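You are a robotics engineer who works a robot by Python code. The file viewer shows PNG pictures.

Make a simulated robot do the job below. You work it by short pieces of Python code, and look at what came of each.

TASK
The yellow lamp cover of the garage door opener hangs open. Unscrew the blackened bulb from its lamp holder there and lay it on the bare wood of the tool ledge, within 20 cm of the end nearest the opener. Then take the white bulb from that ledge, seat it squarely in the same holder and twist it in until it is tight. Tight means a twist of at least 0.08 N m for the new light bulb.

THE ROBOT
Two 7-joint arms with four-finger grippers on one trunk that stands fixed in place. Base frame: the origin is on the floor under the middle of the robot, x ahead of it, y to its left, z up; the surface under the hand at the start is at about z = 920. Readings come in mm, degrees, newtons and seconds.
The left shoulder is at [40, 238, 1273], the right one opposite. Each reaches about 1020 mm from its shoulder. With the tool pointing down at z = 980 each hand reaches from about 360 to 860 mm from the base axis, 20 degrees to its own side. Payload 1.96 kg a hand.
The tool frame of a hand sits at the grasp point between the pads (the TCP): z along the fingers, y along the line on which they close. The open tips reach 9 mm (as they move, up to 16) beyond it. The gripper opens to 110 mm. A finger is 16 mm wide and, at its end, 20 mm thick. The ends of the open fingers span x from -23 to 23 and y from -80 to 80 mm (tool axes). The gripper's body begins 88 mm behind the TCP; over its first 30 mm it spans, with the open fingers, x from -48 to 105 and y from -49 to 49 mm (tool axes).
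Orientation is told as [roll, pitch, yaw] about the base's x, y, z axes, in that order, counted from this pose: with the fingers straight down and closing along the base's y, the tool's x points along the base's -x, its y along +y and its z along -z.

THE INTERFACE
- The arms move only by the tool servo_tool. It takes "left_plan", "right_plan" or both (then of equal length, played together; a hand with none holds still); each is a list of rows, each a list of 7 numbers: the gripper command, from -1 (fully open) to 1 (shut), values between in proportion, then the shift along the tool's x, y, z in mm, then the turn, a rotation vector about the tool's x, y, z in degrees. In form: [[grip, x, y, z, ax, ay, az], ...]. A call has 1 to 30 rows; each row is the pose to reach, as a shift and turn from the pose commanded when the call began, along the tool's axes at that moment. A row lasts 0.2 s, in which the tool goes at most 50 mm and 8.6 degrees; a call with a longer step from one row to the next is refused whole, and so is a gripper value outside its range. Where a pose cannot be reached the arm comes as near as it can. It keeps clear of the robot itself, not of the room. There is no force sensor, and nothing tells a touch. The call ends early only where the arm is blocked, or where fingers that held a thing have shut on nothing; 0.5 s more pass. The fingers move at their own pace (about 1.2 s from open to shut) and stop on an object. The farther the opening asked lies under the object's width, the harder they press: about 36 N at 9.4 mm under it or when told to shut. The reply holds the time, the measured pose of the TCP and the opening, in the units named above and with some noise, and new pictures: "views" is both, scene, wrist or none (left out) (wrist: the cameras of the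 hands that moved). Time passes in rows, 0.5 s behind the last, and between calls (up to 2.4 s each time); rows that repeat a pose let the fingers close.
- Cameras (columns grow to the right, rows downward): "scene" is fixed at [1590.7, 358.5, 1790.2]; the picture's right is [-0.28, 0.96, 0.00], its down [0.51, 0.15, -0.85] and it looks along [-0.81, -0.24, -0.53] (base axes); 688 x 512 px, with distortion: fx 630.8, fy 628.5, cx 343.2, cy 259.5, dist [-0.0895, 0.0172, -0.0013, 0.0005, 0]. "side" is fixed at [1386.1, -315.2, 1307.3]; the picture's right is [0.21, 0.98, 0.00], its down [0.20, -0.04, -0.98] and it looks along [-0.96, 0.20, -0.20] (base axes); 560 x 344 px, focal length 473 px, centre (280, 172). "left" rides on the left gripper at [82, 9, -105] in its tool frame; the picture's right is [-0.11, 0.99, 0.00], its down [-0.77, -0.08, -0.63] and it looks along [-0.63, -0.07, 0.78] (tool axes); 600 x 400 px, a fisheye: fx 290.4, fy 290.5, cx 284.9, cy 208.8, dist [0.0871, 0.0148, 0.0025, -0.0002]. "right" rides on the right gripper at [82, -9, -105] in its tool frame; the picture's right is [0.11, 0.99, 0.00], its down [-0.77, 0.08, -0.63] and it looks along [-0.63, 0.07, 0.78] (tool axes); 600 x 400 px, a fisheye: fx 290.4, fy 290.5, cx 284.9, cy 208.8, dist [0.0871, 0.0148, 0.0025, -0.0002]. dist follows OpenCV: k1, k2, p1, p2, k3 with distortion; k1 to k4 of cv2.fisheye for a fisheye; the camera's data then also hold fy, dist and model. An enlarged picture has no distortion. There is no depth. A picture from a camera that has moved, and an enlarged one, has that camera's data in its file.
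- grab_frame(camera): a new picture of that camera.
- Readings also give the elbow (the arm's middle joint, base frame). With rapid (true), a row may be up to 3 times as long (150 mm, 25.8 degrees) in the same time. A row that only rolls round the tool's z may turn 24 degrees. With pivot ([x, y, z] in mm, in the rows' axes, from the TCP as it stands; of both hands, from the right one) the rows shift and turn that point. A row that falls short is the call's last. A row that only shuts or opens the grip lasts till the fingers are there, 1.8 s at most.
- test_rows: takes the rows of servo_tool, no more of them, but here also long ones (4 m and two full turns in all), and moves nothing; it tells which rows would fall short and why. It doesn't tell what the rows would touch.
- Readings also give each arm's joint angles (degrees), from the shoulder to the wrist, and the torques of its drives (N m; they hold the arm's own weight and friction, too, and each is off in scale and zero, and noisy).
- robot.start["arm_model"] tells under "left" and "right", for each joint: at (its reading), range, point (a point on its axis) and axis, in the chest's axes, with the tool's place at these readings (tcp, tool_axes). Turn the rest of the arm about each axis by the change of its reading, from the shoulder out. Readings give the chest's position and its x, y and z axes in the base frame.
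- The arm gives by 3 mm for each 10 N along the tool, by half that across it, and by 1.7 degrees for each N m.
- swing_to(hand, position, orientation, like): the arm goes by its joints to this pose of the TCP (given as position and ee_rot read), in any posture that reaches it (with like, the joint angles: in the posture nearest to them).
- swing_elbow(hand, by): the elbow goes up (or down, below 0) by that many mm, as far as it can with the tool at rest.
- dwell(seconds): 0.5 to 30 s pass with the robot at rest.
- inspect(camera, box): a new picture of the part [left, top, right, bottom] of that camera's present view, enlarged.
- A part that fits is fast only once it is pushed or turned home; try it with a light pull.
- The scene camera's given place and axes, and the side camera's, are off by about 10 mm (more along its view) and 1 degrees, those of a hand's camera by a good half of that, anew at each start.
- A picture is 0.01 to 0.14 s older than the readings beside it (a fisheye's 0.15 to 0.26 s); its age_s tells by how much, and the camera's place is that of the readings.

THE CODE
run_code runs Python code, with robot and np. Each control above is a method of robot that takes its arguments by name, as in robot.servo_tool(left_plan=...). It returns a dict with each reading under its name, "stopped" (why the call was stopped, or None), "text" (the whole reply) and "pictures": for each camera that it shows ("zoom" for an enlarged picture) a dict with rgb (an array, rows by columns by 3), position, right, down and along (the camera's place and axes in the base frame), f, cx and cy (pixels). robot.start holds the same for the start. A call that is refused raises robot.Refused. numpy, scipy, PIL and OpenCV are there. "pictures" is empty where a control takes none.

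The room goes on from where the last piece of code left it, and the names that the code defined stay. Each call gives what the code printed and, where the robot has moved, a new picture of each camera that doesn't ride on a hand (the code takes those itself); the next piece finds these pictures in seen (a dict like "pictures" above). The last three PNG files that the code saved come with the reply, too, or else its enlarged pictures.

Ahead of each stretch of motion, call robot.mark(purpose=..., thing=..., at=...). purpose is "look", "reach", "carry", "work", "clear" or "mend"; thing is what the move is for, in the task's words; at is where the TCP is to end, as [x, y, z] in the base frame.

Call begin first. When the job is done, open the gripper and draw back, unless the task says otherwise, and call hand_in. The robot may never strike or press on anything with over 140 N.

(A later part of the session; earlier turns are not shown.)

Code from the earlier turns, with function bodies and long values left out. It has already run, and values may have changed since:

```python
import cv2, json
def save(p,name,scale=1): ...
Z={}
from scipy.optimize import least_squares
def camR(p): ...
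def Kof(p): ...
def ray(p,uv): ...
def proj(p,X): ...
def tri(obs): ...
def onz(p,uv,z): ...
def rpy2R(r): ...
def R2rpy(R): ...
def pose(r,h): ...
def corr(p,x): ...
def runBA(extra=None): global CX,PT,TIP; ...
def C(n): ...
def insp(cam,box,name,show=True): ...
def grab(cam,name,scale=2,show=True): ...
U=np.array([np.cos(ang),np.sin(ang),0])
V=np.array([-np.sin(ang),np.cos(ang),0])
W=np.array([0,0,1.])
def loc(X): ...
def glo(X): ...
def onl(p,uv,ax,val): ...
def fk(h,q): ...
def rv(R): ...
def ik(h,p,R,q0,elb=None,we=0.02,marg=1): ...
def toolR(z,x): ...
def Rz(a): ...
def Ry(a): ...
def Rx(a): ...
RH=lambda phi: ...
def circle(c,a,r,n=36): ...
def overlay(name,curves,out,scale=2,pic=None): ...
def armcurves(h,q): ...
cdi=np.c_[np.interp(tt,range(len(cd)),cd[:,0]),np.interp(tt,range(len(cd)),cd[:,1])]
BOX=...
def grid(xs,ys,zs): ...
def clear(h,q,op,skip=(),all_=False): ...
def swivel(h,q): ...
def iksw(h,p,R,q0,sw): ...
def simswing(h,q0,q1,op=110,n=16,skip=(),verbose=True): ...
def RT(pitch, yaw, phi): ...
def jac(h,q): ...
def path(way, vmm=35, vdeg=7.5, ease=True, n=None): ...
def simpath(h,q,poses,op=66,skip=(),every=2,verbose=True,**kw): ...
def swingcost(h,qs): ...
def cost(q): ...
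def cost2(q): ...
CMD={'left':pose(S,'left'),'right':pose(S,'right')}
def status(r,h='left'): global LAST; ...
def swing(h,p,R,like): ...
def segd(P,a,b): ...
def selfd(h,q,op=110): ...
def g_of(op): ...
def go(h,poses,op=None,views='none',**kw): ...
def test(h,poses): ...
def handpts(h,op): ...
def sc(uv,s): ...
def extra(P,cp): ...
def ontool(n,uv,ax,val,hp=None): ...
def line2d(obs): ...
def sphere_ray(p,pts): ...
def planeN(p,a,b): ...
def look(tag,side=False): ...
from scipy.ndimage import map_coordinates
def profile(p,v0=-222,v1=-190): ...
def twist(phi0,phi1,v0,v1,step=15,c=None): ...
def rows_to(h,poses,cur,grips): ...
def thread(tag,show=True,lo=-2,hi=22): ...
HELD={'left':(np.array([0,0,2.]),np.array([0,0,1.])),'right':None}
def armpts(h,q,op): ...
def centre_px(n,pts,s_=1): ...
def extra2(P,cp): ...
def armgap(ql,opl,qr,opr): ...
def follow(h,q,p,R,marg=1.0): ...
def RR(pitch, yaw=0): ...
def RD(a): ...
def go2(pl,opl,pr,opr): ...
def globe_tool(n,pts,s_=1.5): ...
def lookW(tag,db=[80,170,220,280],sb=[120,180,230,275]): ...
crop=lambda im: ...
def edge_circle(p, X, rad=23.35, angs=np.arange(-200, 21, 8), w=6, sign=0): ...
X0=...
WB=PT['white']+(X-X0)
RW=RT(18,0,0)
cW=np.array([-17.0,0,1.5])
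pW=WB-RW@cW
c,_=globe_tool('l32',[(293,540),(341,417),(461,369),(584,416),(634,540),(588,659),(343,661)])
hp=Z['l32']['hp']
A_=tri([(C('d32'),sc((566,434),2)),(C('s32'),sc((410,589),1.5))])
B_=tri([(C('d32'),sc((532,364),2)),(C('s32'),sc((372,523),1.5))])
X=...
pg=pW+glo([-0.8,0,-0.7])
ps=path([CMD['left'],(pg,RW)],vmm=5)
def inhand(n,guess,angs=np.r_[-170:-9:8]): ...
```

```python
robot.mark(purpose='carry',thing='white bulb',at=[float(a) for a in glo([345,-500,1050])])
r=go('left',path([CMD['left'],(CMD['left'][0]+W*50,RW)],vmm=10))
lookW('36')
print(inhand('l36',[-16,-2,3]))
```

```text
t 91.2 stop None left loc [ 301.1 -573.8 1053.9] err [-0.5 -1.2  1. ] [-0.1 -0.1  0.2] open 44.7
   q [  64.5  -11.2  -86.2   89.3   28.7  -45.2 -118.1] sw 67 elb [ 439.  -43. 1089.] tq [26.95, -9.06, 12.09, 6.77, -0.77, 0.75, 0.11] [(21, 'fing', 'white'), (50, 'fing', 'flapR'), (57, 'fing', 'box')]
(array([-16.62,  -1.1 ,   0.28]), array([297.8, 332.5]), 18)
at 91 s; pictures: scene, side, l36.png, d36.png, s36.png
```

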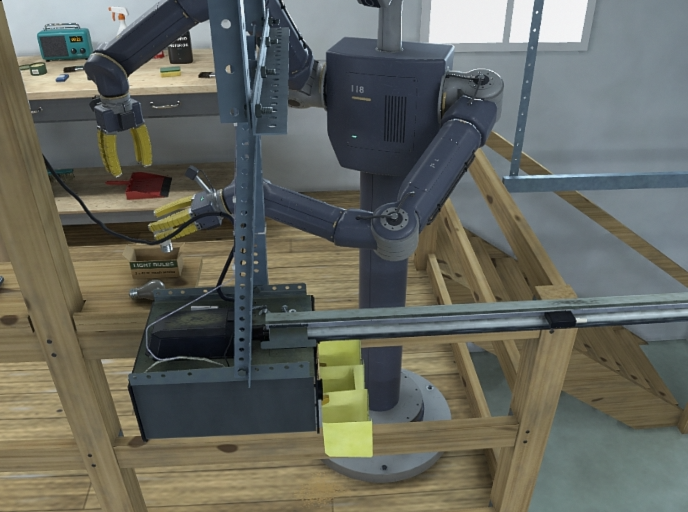

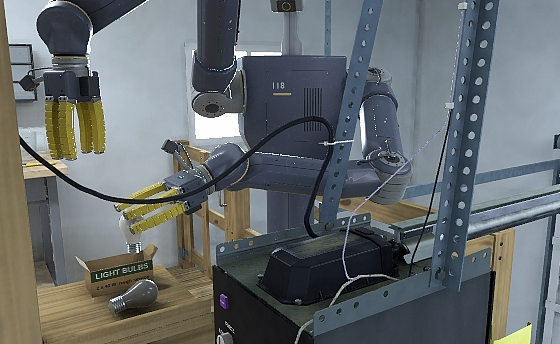

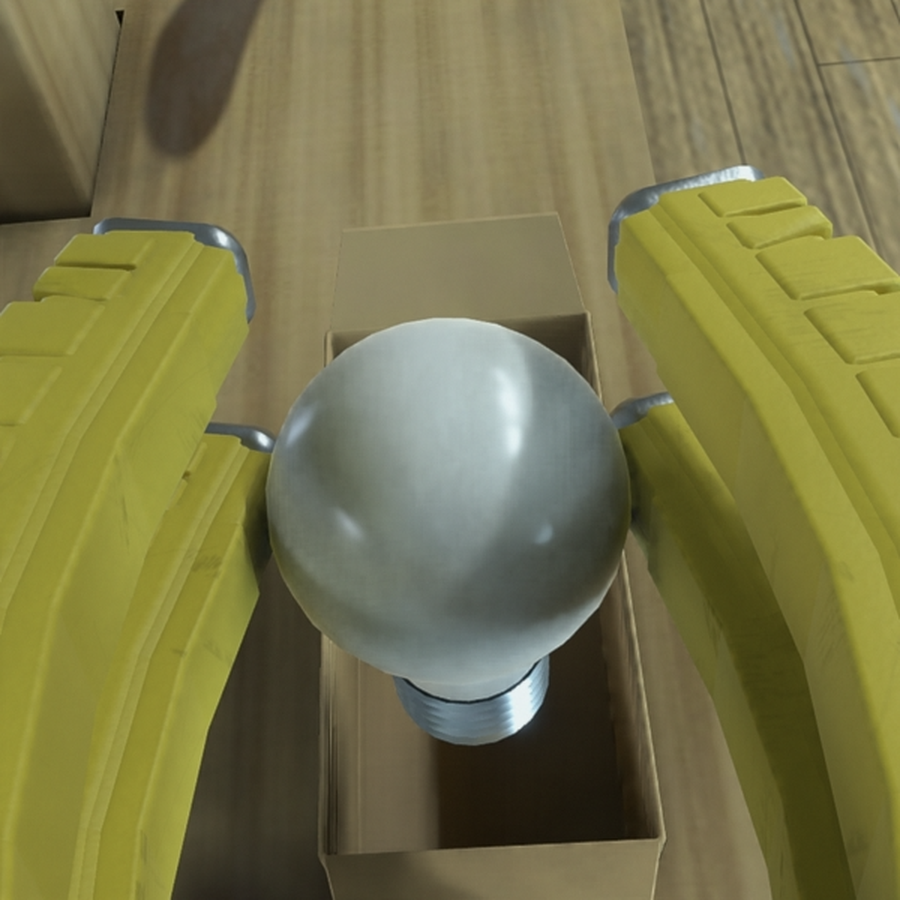

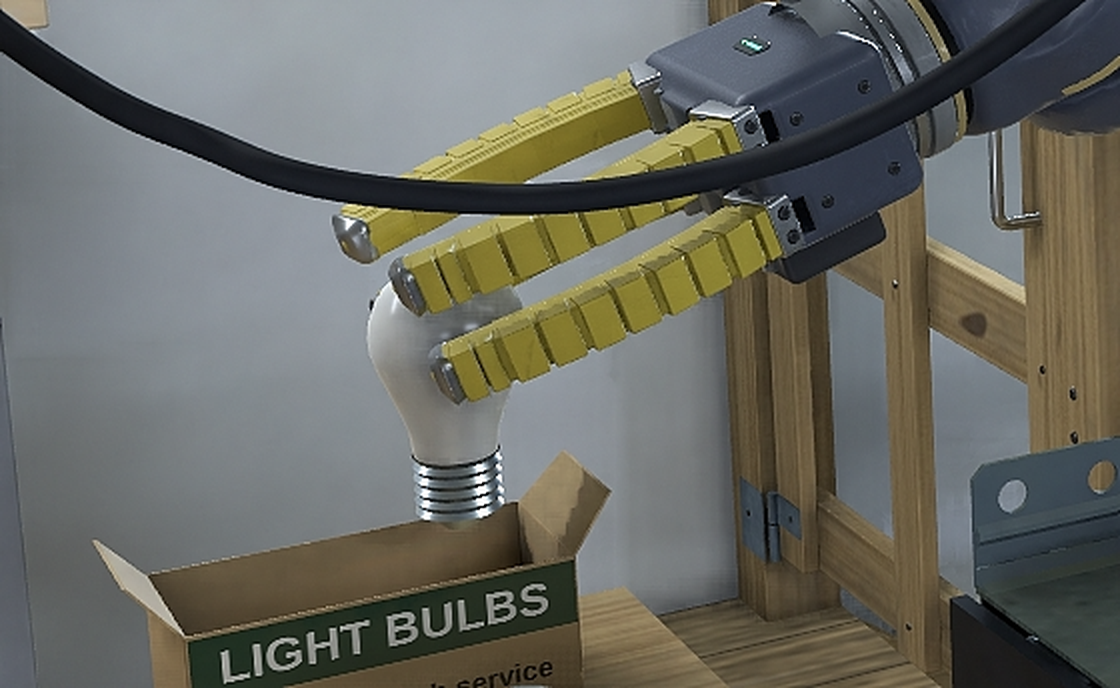

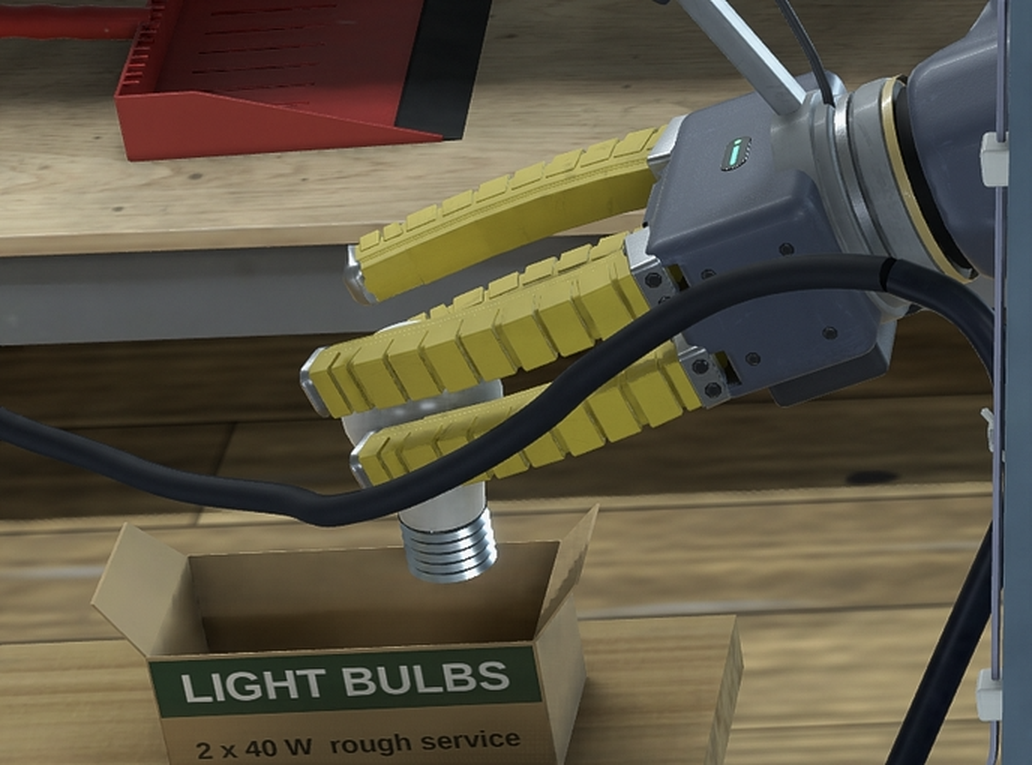

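```python
cR=C('P0right');cD=C('P0side');NEW=[]
for uv in [(588,795),(612,757),(640,720),(700,668),(778,628),(1020,600),(1100,615),(1160,632)]:
    best=min((tri([(cR,sc(uv,2)),(cD,w)]) for w in cdi),key=lambda a:a[1][0]);print(loc(best[0]).round(),best[1]);NEW.append(loc(best[0]))
CORDL=np.vstack([[470,-770,1260],NEW,[[600,-371,1244],[590,-335,1200],[600,-345,1100]]]);CORDP=np.vstack([np.linspace(a,b,8) for a,b in zip(CORDL[:-1],CORDL[1:])])
BOX.pop('white')
cB=np.array([-16,0,1.5]);dB=RW.T@(-W);HELD['left']=(cB,dB)
G=glo([325,-535,1048]);RL=RH(-90);pLh=G-RL@cB
psL=path([CMD['left'],(pLh,RL)],vdeg=7)
ql=np.array(LAST['left_joint angles']);qr=np.array(LAST['right_joint angles'])
qh,w=simpath('left',ql,psL,op=45,every=3);print(w,len(psL))
dw=RL@dB;a0=np.degrees(np.arctan2(dw@V,dw@U))%360;print(a0)
pR=G+dw*61.7+W*3
psR=path([CMD['right'],(pR+W*65,RD(a0))],n=len(psL))
a,b=ql,qr;gaps=[]
for (p,R),(p_,R_) in zip(psL,psR):
    a,_=follow('left',a,p,R);b,e=follow('right',b,p_,R_);gaps.append(armgap(a,45,b,56)[0])
print(gaps,b.round(),e)
b,w=simpath('right',b,path([psR[-1],(pR,RD(a0))],vmm=15),op=50,every=2)
G2=pLh+RL@np.array([0,0,2.])
tr=[(G+(G2-G)*s_+RD(a0+(270-a0)*s_)[:,0]*61.7+W*3,RD(a0+(270-a0)*s_)) for s_ in np.linspace(.1,1,10)]
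b,w=simpath('right',b,tr,op=24,every=2);print(armgap(qh,58,b,24))
test('left',psL);test('right',[psR[-1],(pR,RD(a0))]+tr)
```

```text
[ 383. -742. 1216.] [0.1, 0.1]
[ 386. -732. 1201.] [0.0, 0.0]
[ 391. -720. 1186.] [0.1, 0.1]
[ 407. -696. 1162.] [0.2, 0.2]
[ 438. -664. 1140.] [0.0, 0.0]
[ 522. -542. 1138.] [0.1, 0.1]
[ 543. -502. 1159.] [0.2, 0.2]
[ 553. -475. 1180.] [0.3, 0.3]
0 [ 303. -572. 1053.] [  64.  -11.  -85.   89.   29.  -44. -117.] err 0.0 sw 66 [ 441.  -40. 1085.] (5, 'base', 'box')
3 [ 310. -564. 1052.] [  58.   -9.  -80.   90.   30.  -40. -112.] err 0.0 sw 58 [ 430.  -22. 1047.] (7, 'base', 'box')
6 [ 319. -556. 1051.] [  51.   -8.  -74.   90.   32.  -36. -105.] err 0.0 sw 49 [ 409.   -6. 1008.] (9, 'base', 'flapR')
9 [ 327. -548. 1050.] [ 45.  -8. -68.  90.  34. -33. -99.] err 0.0 sw 40 [381.   6. 972.] (13, 'fing', 'flapR')
12 [ 335. -539. 1049.] [ 38. -10. -62.  91.  36. -31. -92.] err 0.0 sw 31 [344.  13. 940.] (8, 'fing', 'flapR')
15 [ 341. -533. 1048.] [ 33. -11. -57.  91.  38. -31. -87.] err 0.0 sw 23 [314.  14. 921.] (11, 'fing', 'flapR')
(5, 'base', 'box', 0) 16
198.0
[90, 84, 76, 68, 62, 58, 56, 54, 51, 46, 39, 35, 33, 33, 32, 33] [128. -17. 125. 121.  47.  66.  39.] 2.269866736025517e-06
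0 [ 266. -554. 1112.] [128. -17. 125. 121.  48.  65.  39.] err 0.0 sw -131 [ 317. -266. 1522.] (110, 'fing', 'flapR')
2 [ 266. -554. 1090.] [126. -17. 126. 122.  51.  63.  37.] err 0.0 sw -131 [ 324. -273. 1510.] (88, 'fing', 'flapR')
4 [ 266. -554. 1065.] [124. -16. 128. 122.  55.  61.  35.] err 0.0 sw -131 [ 332. -282. 1495.] (63, 'fing', 'flapR')
6 [ 266. -554. 1051.] [122. -15. 128. 122.  58.  60.  35.] err 0.0 sw -131 [ 336. -287. 1486.] (50, 'fing', 'flapR')
0 [ 271. -561. 1051.] [123. -14. 130. 121.  57.  59.  29.] err 0.0 sw -133 [ 333. -296. 1491.] (49, 'fing', 'flapR')
2 [ 282. -574. 1051.] [124. -12. 132. 117.  54.  56.  20.] err 0.0 sw -136 [ 325. -312. 1499.] (49, 'fing', 'flapR')
4 [ 297. -585. 1051.] [125.  -9. 134. 114.  50.  54.  11.] err 0.0 sw -139 [ 318. -326. 1506.] (50, 'fing', 'flapR')
6 [ 313. -593. 1051.] [126.  -8. 137. 111.  46.  52.   2.] err 0.0 sw -143 [ 311. -338. 1511.] (52, 'fing', 'flapR')
8 [ 332. -597. 1051.] [127.  -6. 140. 108.  42.  50.  -6.] err 0.0 sw -146 [ 305. -347. 1516.] (40, 'cam', 'cord')
9 [ 341. -597. 1051.] [127.  -5. 142. 106.  40.  50. -10.] err 0.0 sw -147 [ 303. -351. 1518.] (21, 'cam', 'cord')
(26, 'fing', 'fing')
every row is in reach
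every row is in reach
at 91 s; pictures: scene, side
```

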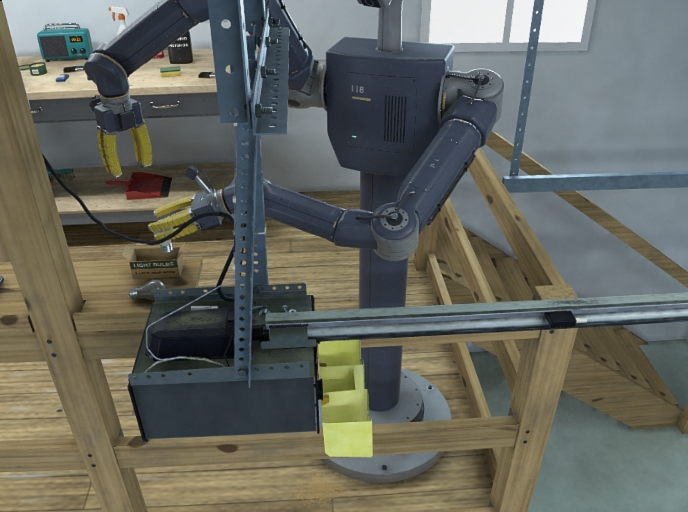

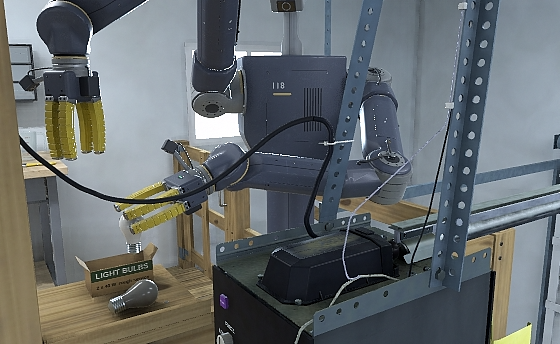

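```python
G=glo([313,-528,1056]);RL=RH(-90);pLh=G-RL@cB
ps1=path([CMD['left'],(pLh,RH(0))],n=5)
w_=np.array([.5,1,1,1,1,1,1,.5]);ps2=[(pLh,RH(-90*s_)) for s_ in np.cumsum(w_)/w_.sum()]
q,w=simpath('left',ql,ps1,op=45,every=2)
for a_ in(30,60,90): qq=q.copy();qq[6]+=a_;print(clear('left',qq,45))
psL=ps1+ps2
pR=G+dw*61.7+W*3
psR=path([CMD['right'],(pR+W*55,RD(a0))],n=len(psL))
r=go2(psL,None,psR,48)
def lookH(tag,db=[70,160,210,270],sb=[115,170,225,265],show='ldr'):
    hl=pose(LAST,'left');hr=pose(LAST,'right')
    for k,cam,box,s_ in(('l','left',[190,100,400,300],1.5),('d','side',db,2),('s','scene',sb,1.5),('r','right',[170,110,390,310],1.5)):
        p=insp(cam,box,k+tag,False);p['hp']=hl;p['hr']=hr
        if k in show: save(p,k+tag+'.png',s_)
lookH('37')
```

```text
0 [ 305. -568. 1053.] [  63.  -10.  -85.   90.   26.  -44. -118.] err 0.0 sw 66 [ 441.  -34. 1078.] (5, 'base', 'box')
2 [ 320. -542. 1055.] [  55.   -6.  -81.   94.   11.  -35. -120.] err 0.0 sw 58 [ 431.    6. 1024.] (-4, 'base', 'flapR')
4 [ 329. -526. 1056.] [  49.   -4.  -78.   94.    2.  -28. -121.] err 0.0 sw 52 [417.  29. 991.] (-6, 'base', 'flapR')
(1, 'base', 'flapR')
(17, 'fing', 'flapR')
(19, 'fing', 'flapR')
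t 94.2 stop None right loc [ 256.5 -548.3 1114.1] err [ 2.2 -1.2  0.1] [-0.1  0.2  0.3] open 48.4
   q [128.6 -17.5 124.8 123.1  47.8  64.8  37.4] sw -131 elb [ 316. -264. 1525.] tq [24.65, -0.4, -8.88, -3.01, -0.35, 0.13, 0.12] [(112, 'fing', 'flapR'), (127, 'fing', 'flapL'), (129, 'fing', 'box')]
t 94.2 stop None left loc [ 330.2 -526.6 1055.9] err [ 1.2 -0.1 -0.1] [-0.2 -0.2  0.2] open 44.7
   q [ 31.8 -10.8 -57.3  94.1  35.7 -32.9 -84.6] sw 23 elb [307.  15. 918.] tq [20.89, -15.2, 4.75, 10.51, -0.05, 1.62, -0.06] [(18, 'fing', 'flapR'), (39, 'fing', 'box'), (46, 'globe', 'flapR')]
at 94 s; pictures: scene, side, l37.png, d37.png, r37.png
```

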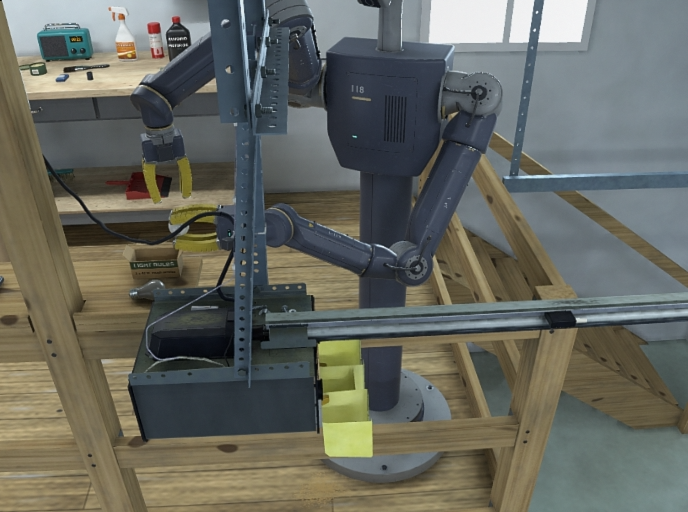

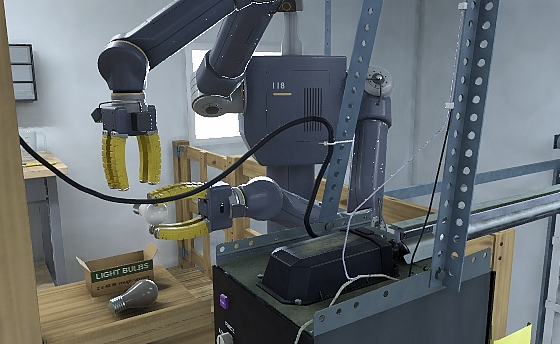

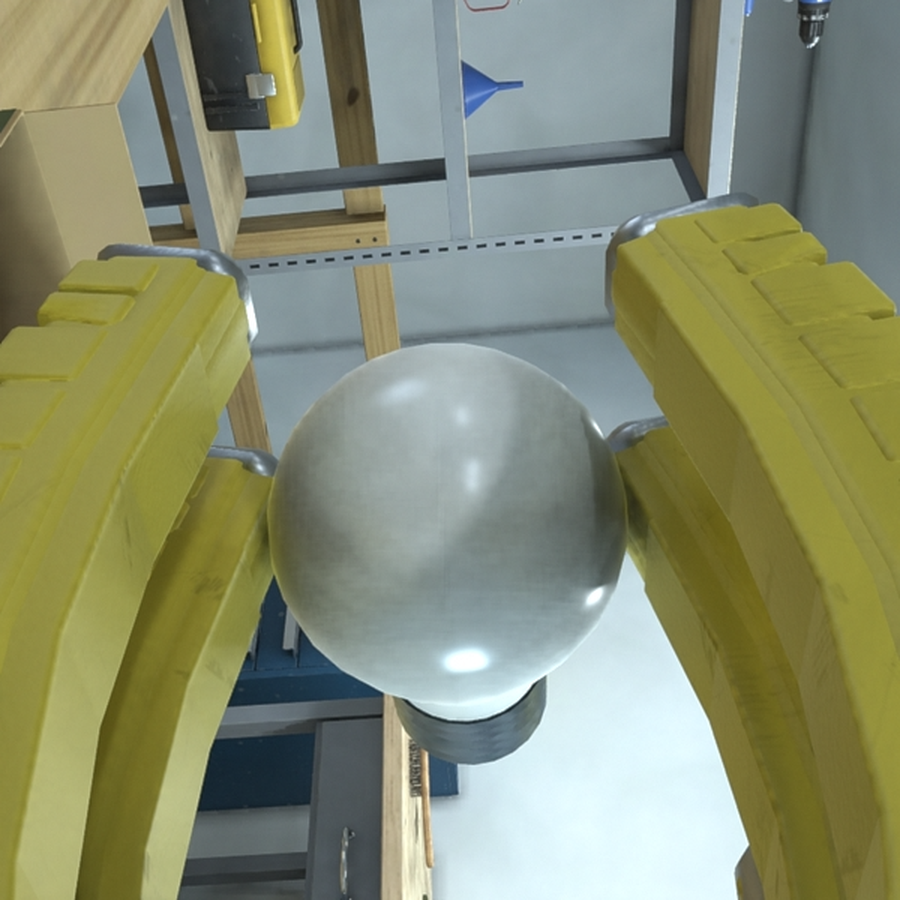

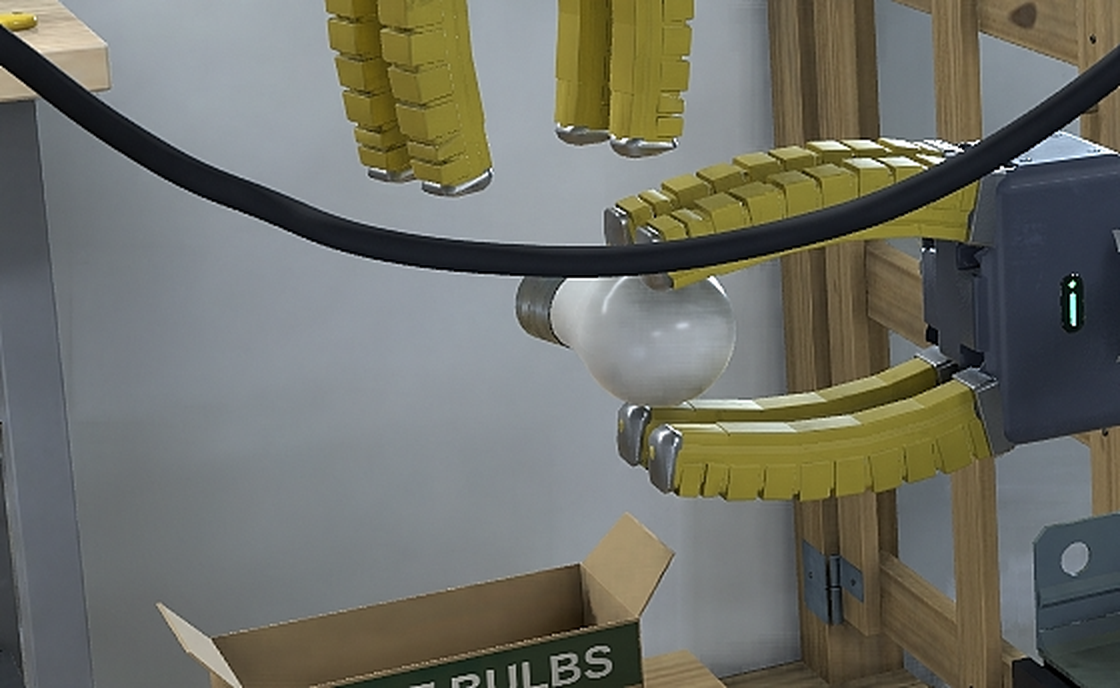

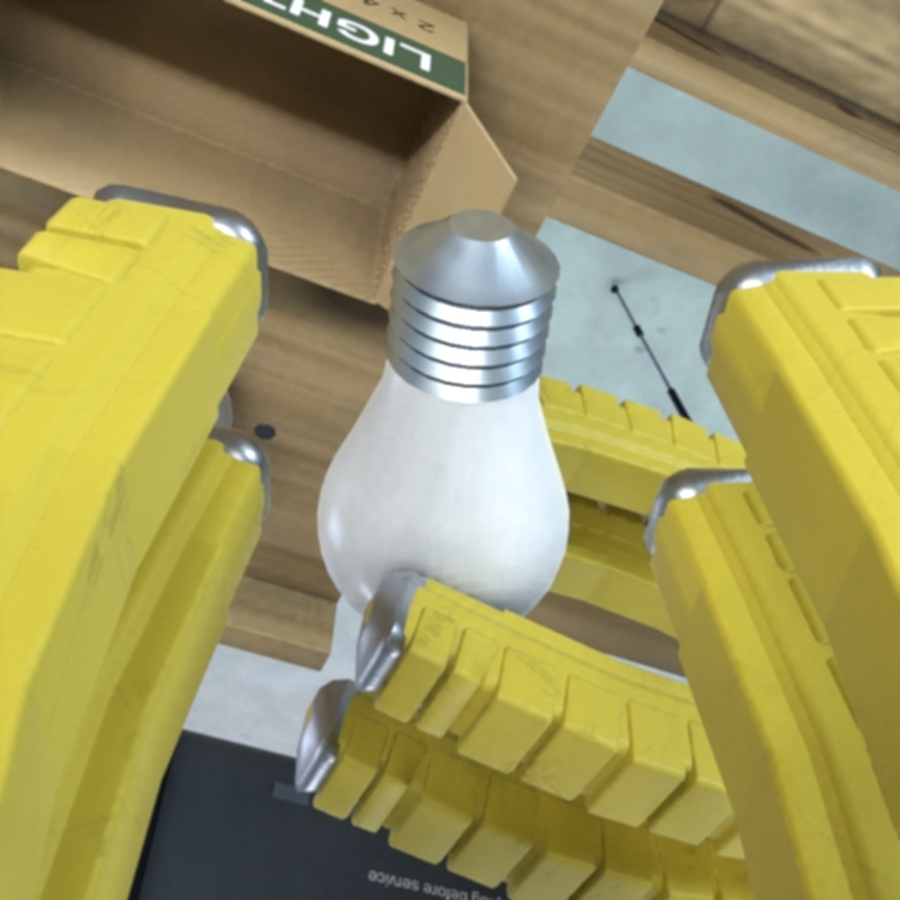

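```python
p=insp('side',[80,200,220,320],'d38',False)
a=np.asarray(Z['d30']['rgb']).astype(np.float32).mean(2)[190:280,60:200];b=np.asarray(p['rgb']).astype(np.float32).mean(2)[190:280,60:200]
print('box shift px',cv2.phaseCorrelate(a,b))
def unit(v): return v/np.linalg.norm(v)
def fitbulb(G0,d0,sph=(),pts=(),rings=(),prior=None):
    a=unit(np.cross(d0,[.2,.3,.93]));b=np.cross(d0,a)
    def res(x):
        G_=G0+x[:3];d=unit(d0+a*x[3]/57.3+b*x[4]/57.3);r=[]
        for n,s_,uvs in sph:
            for uv in uvs: o,e=ray(C(n),sc(uv,s_));r.append(np.linalg.norm(np.cross(G_-o,e))-23.35)
        for n,s_,uv,k in pts: o,e=ray(C(n),sc(uv,s_));r+=list(np.cross(G_+d*k-o,e)*1.5)
        for n,s_,uvs,k,rad in rings:
            cir=circle(G_+d*k,d,rad,720)
            for uv in uvs: o,e=ray(C(n),sc(uv,s_));r.append(np.linalg.norm(np.cross(cir-o,e),axis=1).min())
        return np.r_[r,x[:3]*.03,x[3:]*.01]
    s=least_squares(res,np.zeros(5),diff_step=None,x_scale=1);x=s.x
    return G0+x[:3],unit(d0+a*x[3]/57.3+b*x[4]/57.3),np.sqrt(np.mean(s.fun**2))
Gm,dm,e=fitbulb(G,dw,sph=[('l37',1.5,[(269,520),(320,395),(445,343),(572,393),(626,520),(578,645),(325,650)]),('d37',2,[(735,325),(712,383),(655,406),(720,280)]),('r37',1.5,[(318,520),(569,515),(335,585),(555,580)])],
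 pts=[('r37',1.5,(481,225),61.3),('r37',1.5,(476,261),55.5)],rings=[('l37',1.5,[(430,754),(473,764),(520,747)],55.5,13),('d37',2,[(516,305),(527,335)],55.5,13)])
print(loc(Gm),loc(dm),e,np.degrees(np.arctan2(dm@V,dm@U))%360)
hr=Z['r37']['hr'];hl=Z['l37']['hp']
print('thread in right',hr[1].T@(Gm+dm*46.5-hr[0]),hr[1].T@dm,'globe in left',hl[1].T@(Gm-hl[0]))
def bulbcurves(G_,d):
    return [(circle(G_+d*k,d,r_),(0,255,0)) for k,r_ in((0,23.35),(37.5,13),(55.5,13),(61.3,4.7))]
def tipdots(hp,op): return [((hp[0]+hp[1]@np.array([15.2*sx,(op/2+7.4)*sy,16.0]))[None],(255,0,0)) for sx in(-1,1) for sy in(-1,1)]
cs=bulbcurves(Gm,dm)+tipdots(hr,48.4)+tipdots(hl,44.5)
overlay('d37',cs,'o1.png',2);overlay('s37',cs,'o2.png',2);overlay('r37',cs,'o3.png',1.5)
```

```text
box shift px ((0.8679022683821245, 0.13368698131684909), 1.0004743102156086)
[ 315.69  -526.329 1054.756] [-0.952 -0.305  0.023] 0.5475077710665022 197.77443194728605
thread in right [-16.776   2.732  58.212] [ 1.    -0.001 -0.02 ] globe in left [-14.512  -1.093  -0.273]
at 94 s; pictures: o1.png, o2.png, o3.png
```

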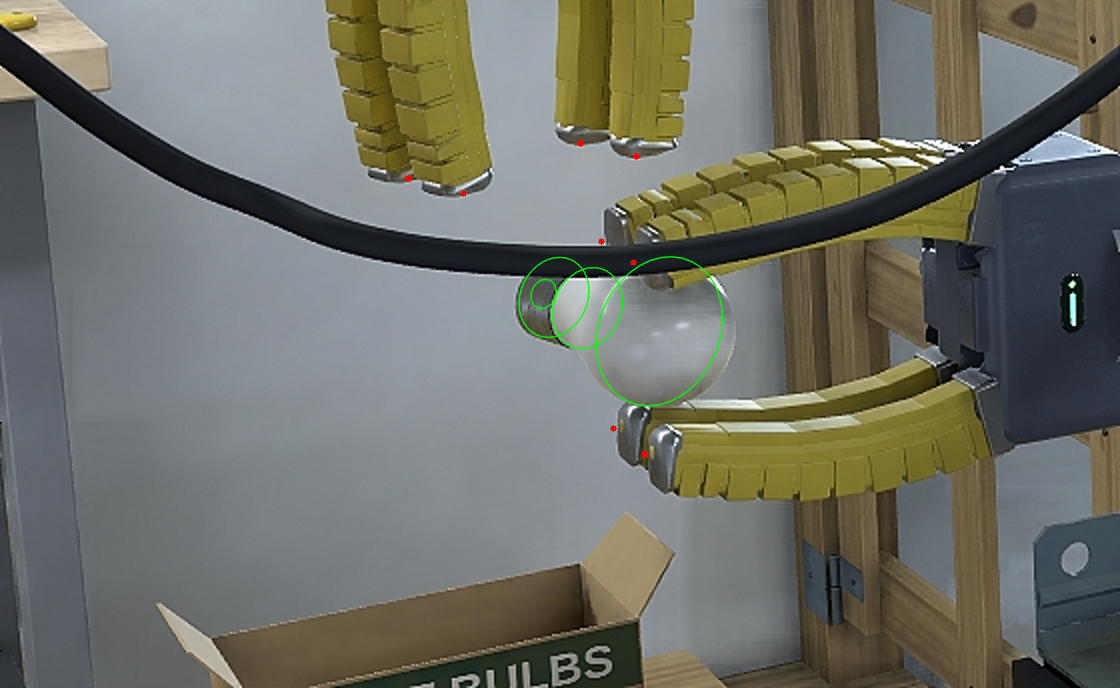

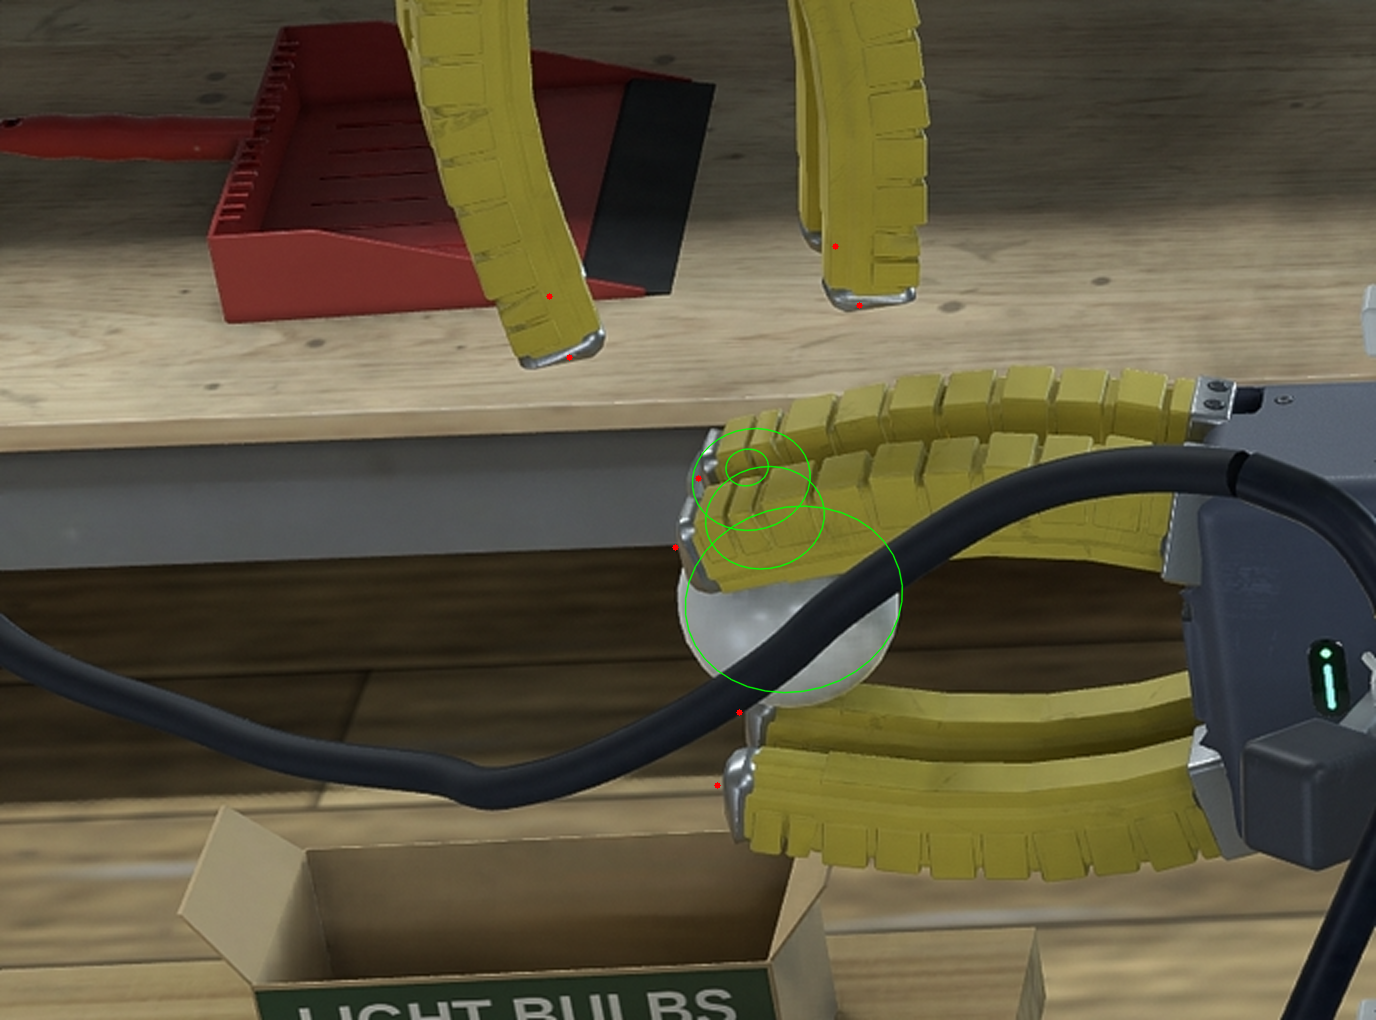

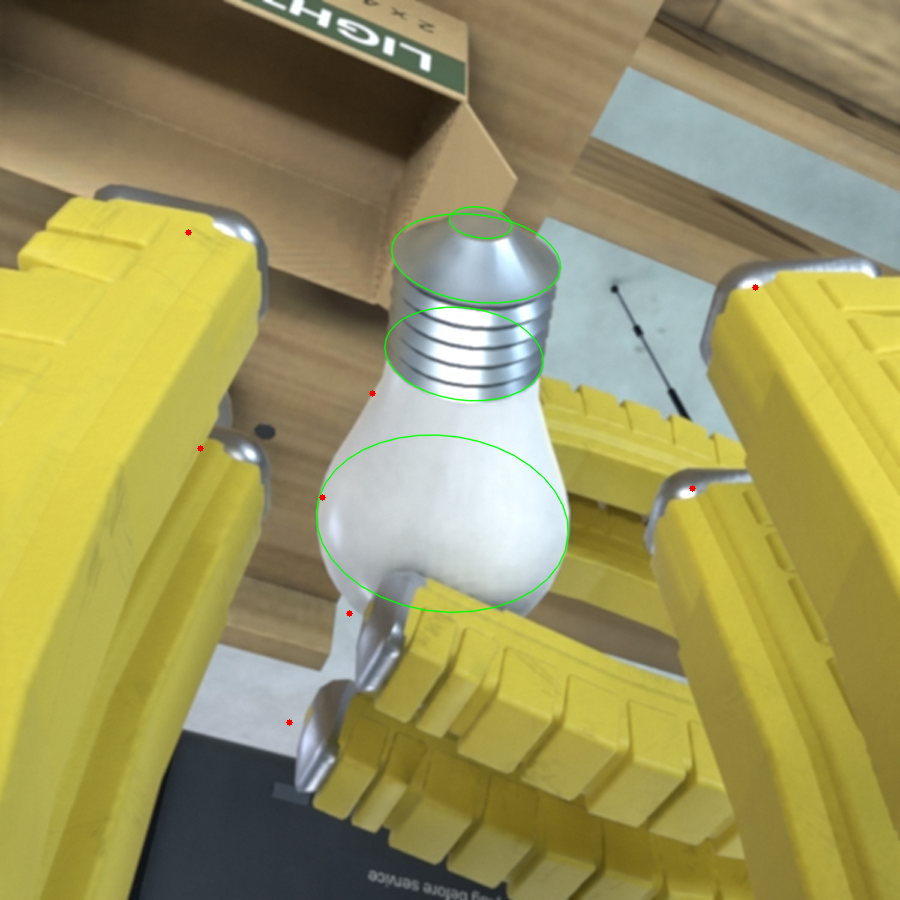

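```python
pr_=CMD['right'][0]+CMD['right'][1]@np.array([-2.0,2.0,55.4]);Rr=CMD['right'][1]
robot.mark(purpose='reach',thing='white bulb',at=[float(a) for a in pr_])
ps=path([CMD['right'],(pr_,Rr)],vmm=14)
r=go('right',ps,op=[48]*(len(ps)-3)+[36]*3)
lookH('39',show='dsr')
```

```text
t 95.7 stop None right loc [ 255.5 -545.5 1059.4] err [-0.1 -1.   0.8] [-0.2  0.3  0.4] open 36.5
   q [123.3 -16.1 127.9 124.3  57.6  60.3  33.5] sw -131 elb [ 334. -279. 1495.] tq [25.49, -0.79, -8.17, -3.69, -0.23, -0.08, 0.05] [(57, 'fing', 'flapR'), (73, 'fing', 'box'), (90, 'fing', 'flapL')]
at 96 s; pictures: scene, side, d39.png, s39.png, r39.png
```

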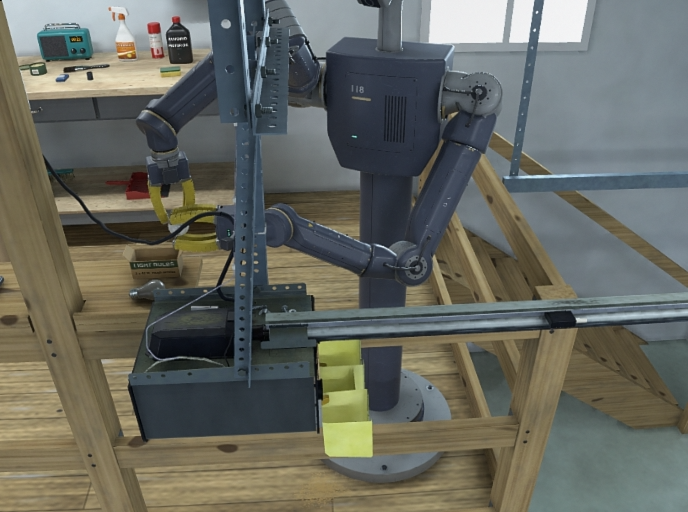

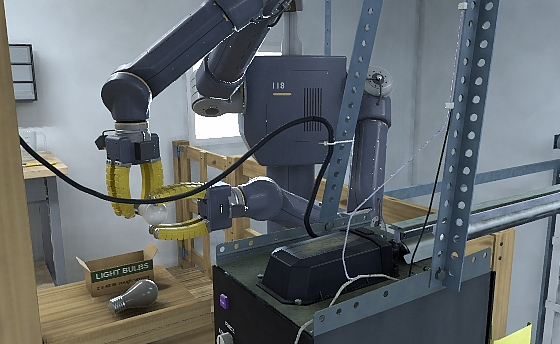

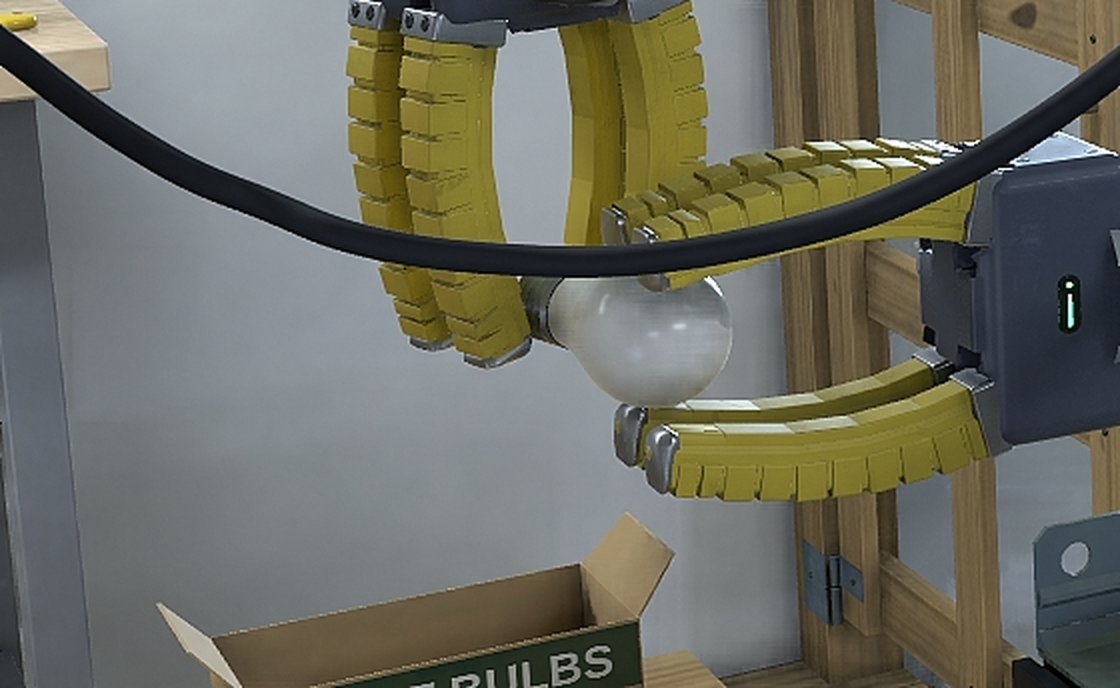

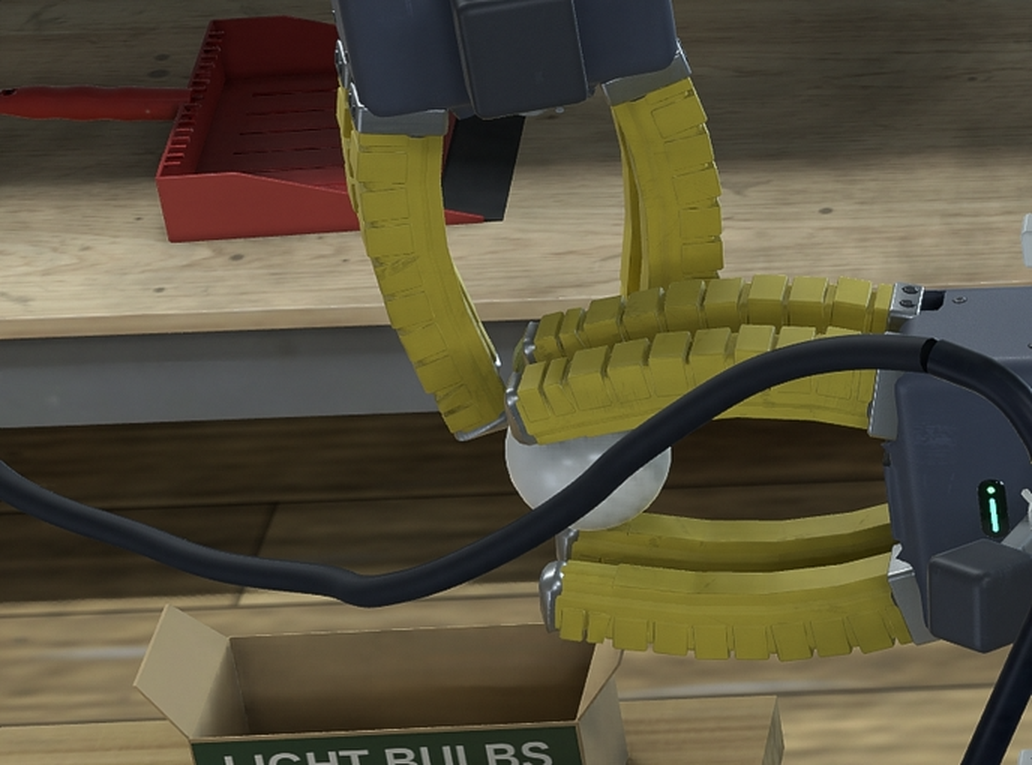

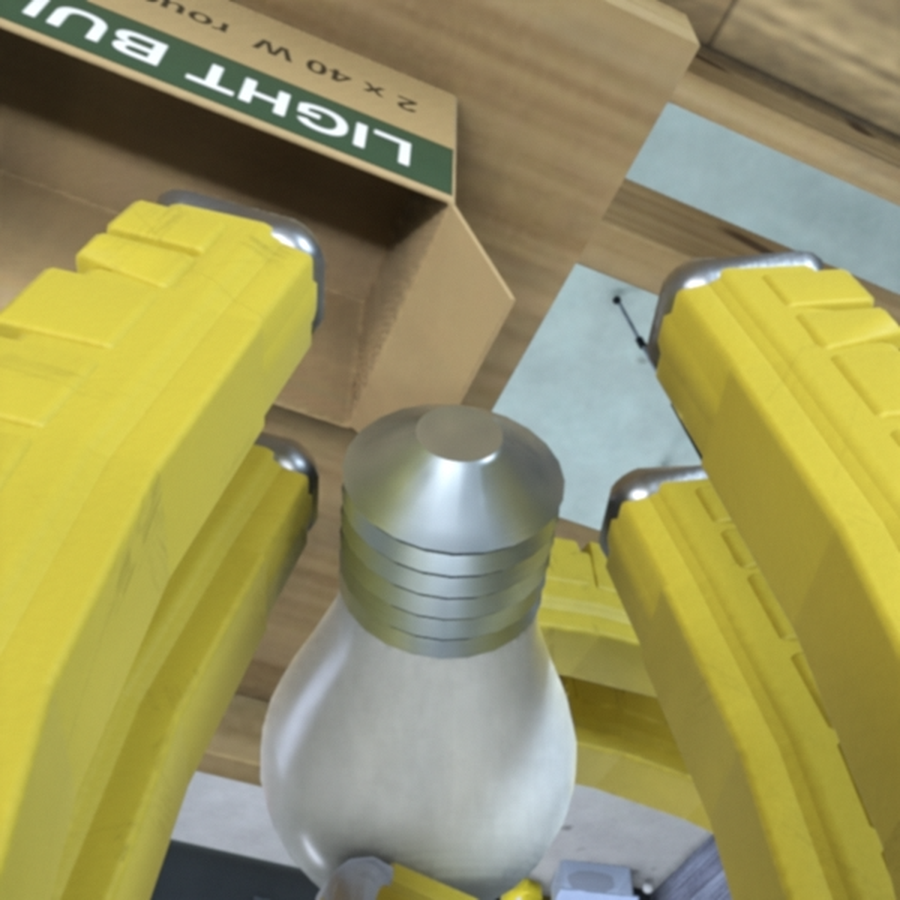

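```python
Gm,dm,e=fitbulb(Gm,dm,sph=[('d39',2,[(732,325),(709,384),(652,407),(717,280)]),('r39',1.5,[(261,760),(576,750),(285,850),(545,850)]),('s39',1.5,[(506,452),(530,507),(588,530),(648,506),(671,455)])],
 pts=[('r39',1.5,(459,432),61.3),('r39',1.5,(453,479),55.5)])
hr=Z['r39']['hr'];print(loc(Gm),loc(dm),e,'thread in right',hr[1].T@(Gm+dm*46.5-hr[0]))
pr_=CMD['right'][0]+Rr@np.array([0,-1.3,0.5])
r=go('right',[(pr_,Rr)]*2,op=[36,21])
lookH('40',show='ldr')
```

```text
[ 312.957 -527.604 1053.598] [-0.954 -0.297  0.046] 0.7737851875629284 thread in right [-13.735  -0.059   3.604]
t 96.6 stop None right loc [ 255.6 -546.3 1057.8] err [-0.4 -0.5 -0.3] [-0.1  0.3  0.4] open 21.9
   q [123.1 -15.9 127.8 123.9  57.5  60.4  33.6] sw -131 elb [ 336. -283. 1490.] tq [23.88, 0.15, -8.88, -1.89, -0.18, -0.02, -0.07] [(56, 'fing', 'flapR'), (73, 'fing', 'box'), (93, 'fing', 'flapL')]
at 97 s; pictures: scene, side, l40.png, d40.png, r40.png
```

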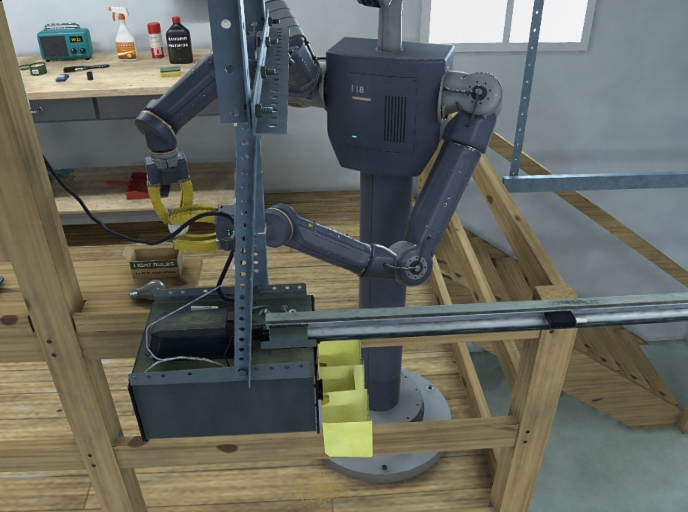

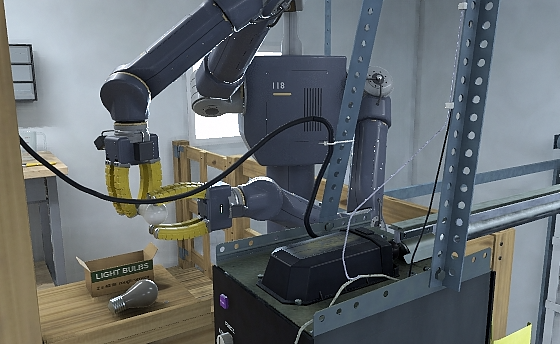

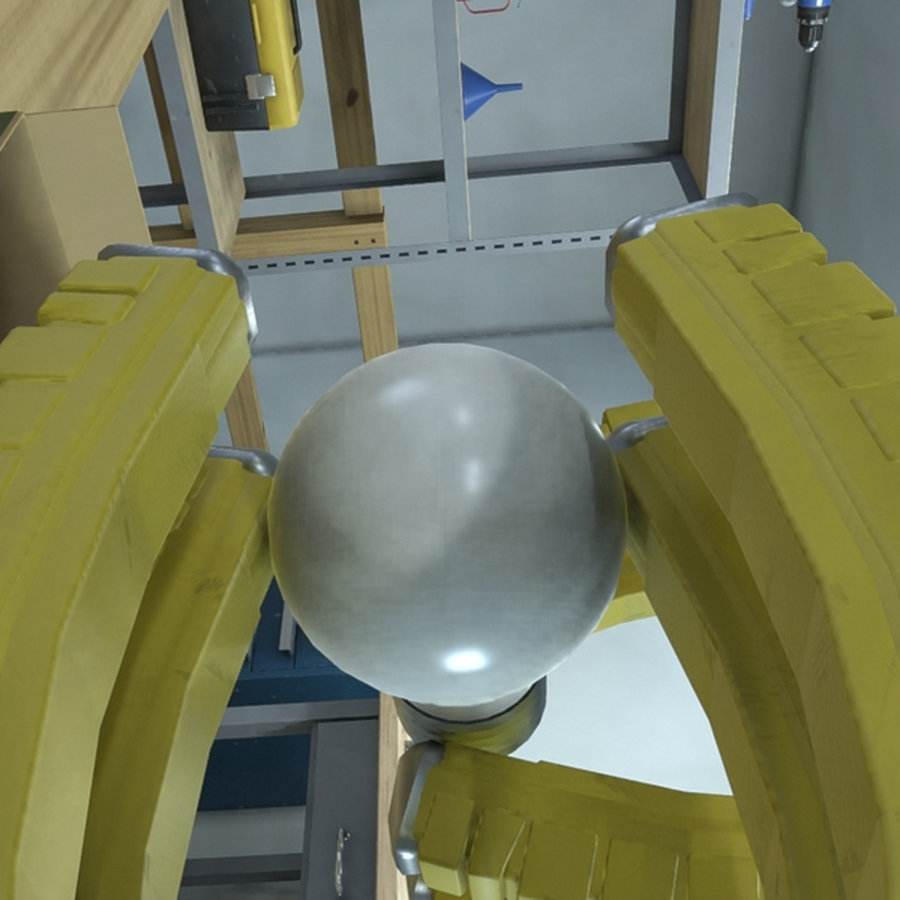

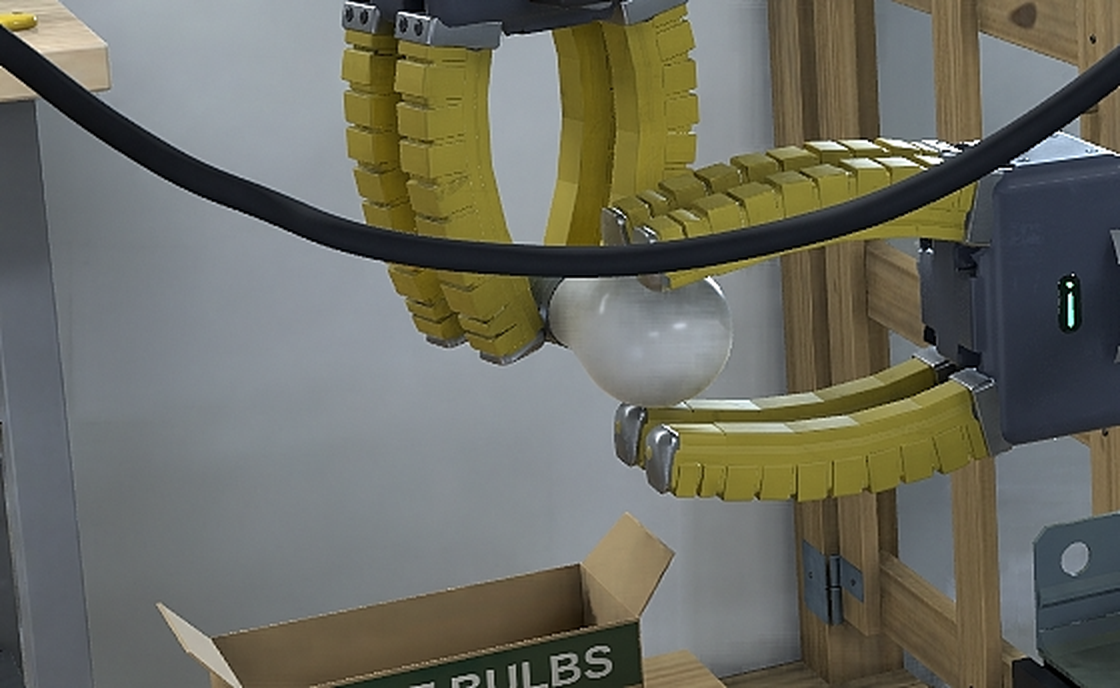

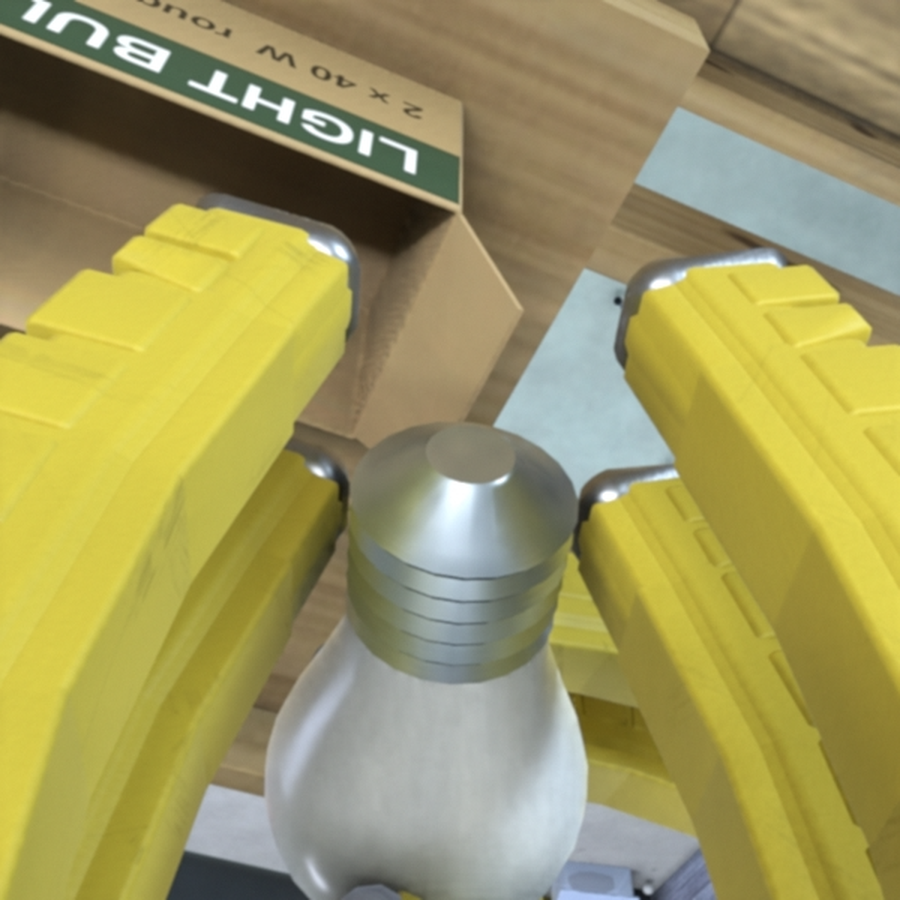

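```python
r=go('right',[CMD['right']],op=17)
lookH('41',show='ldr')
```

```text
t 97.4 stop None right loc [ 255.6 -546.4 1057.7] err [-0.4 -0.6 -0.4] [-0.1  0.2  0.4] open 21.9
   q [123.1 -15.9 127.8 124.   57.6  60.4  33.5] sw -131 elb [ 336. -283. 1490.] tq [24.97, -0.66, -6.97, -2.92, -0.16, 0.01, -0.01] [(56, 'fing', 'flapR'), (72, 'fing', 'box'), (93, 'fing', 'flapL')]
at 97 s; pictures: scene, side, l41.png, d41.png, r41.png
```

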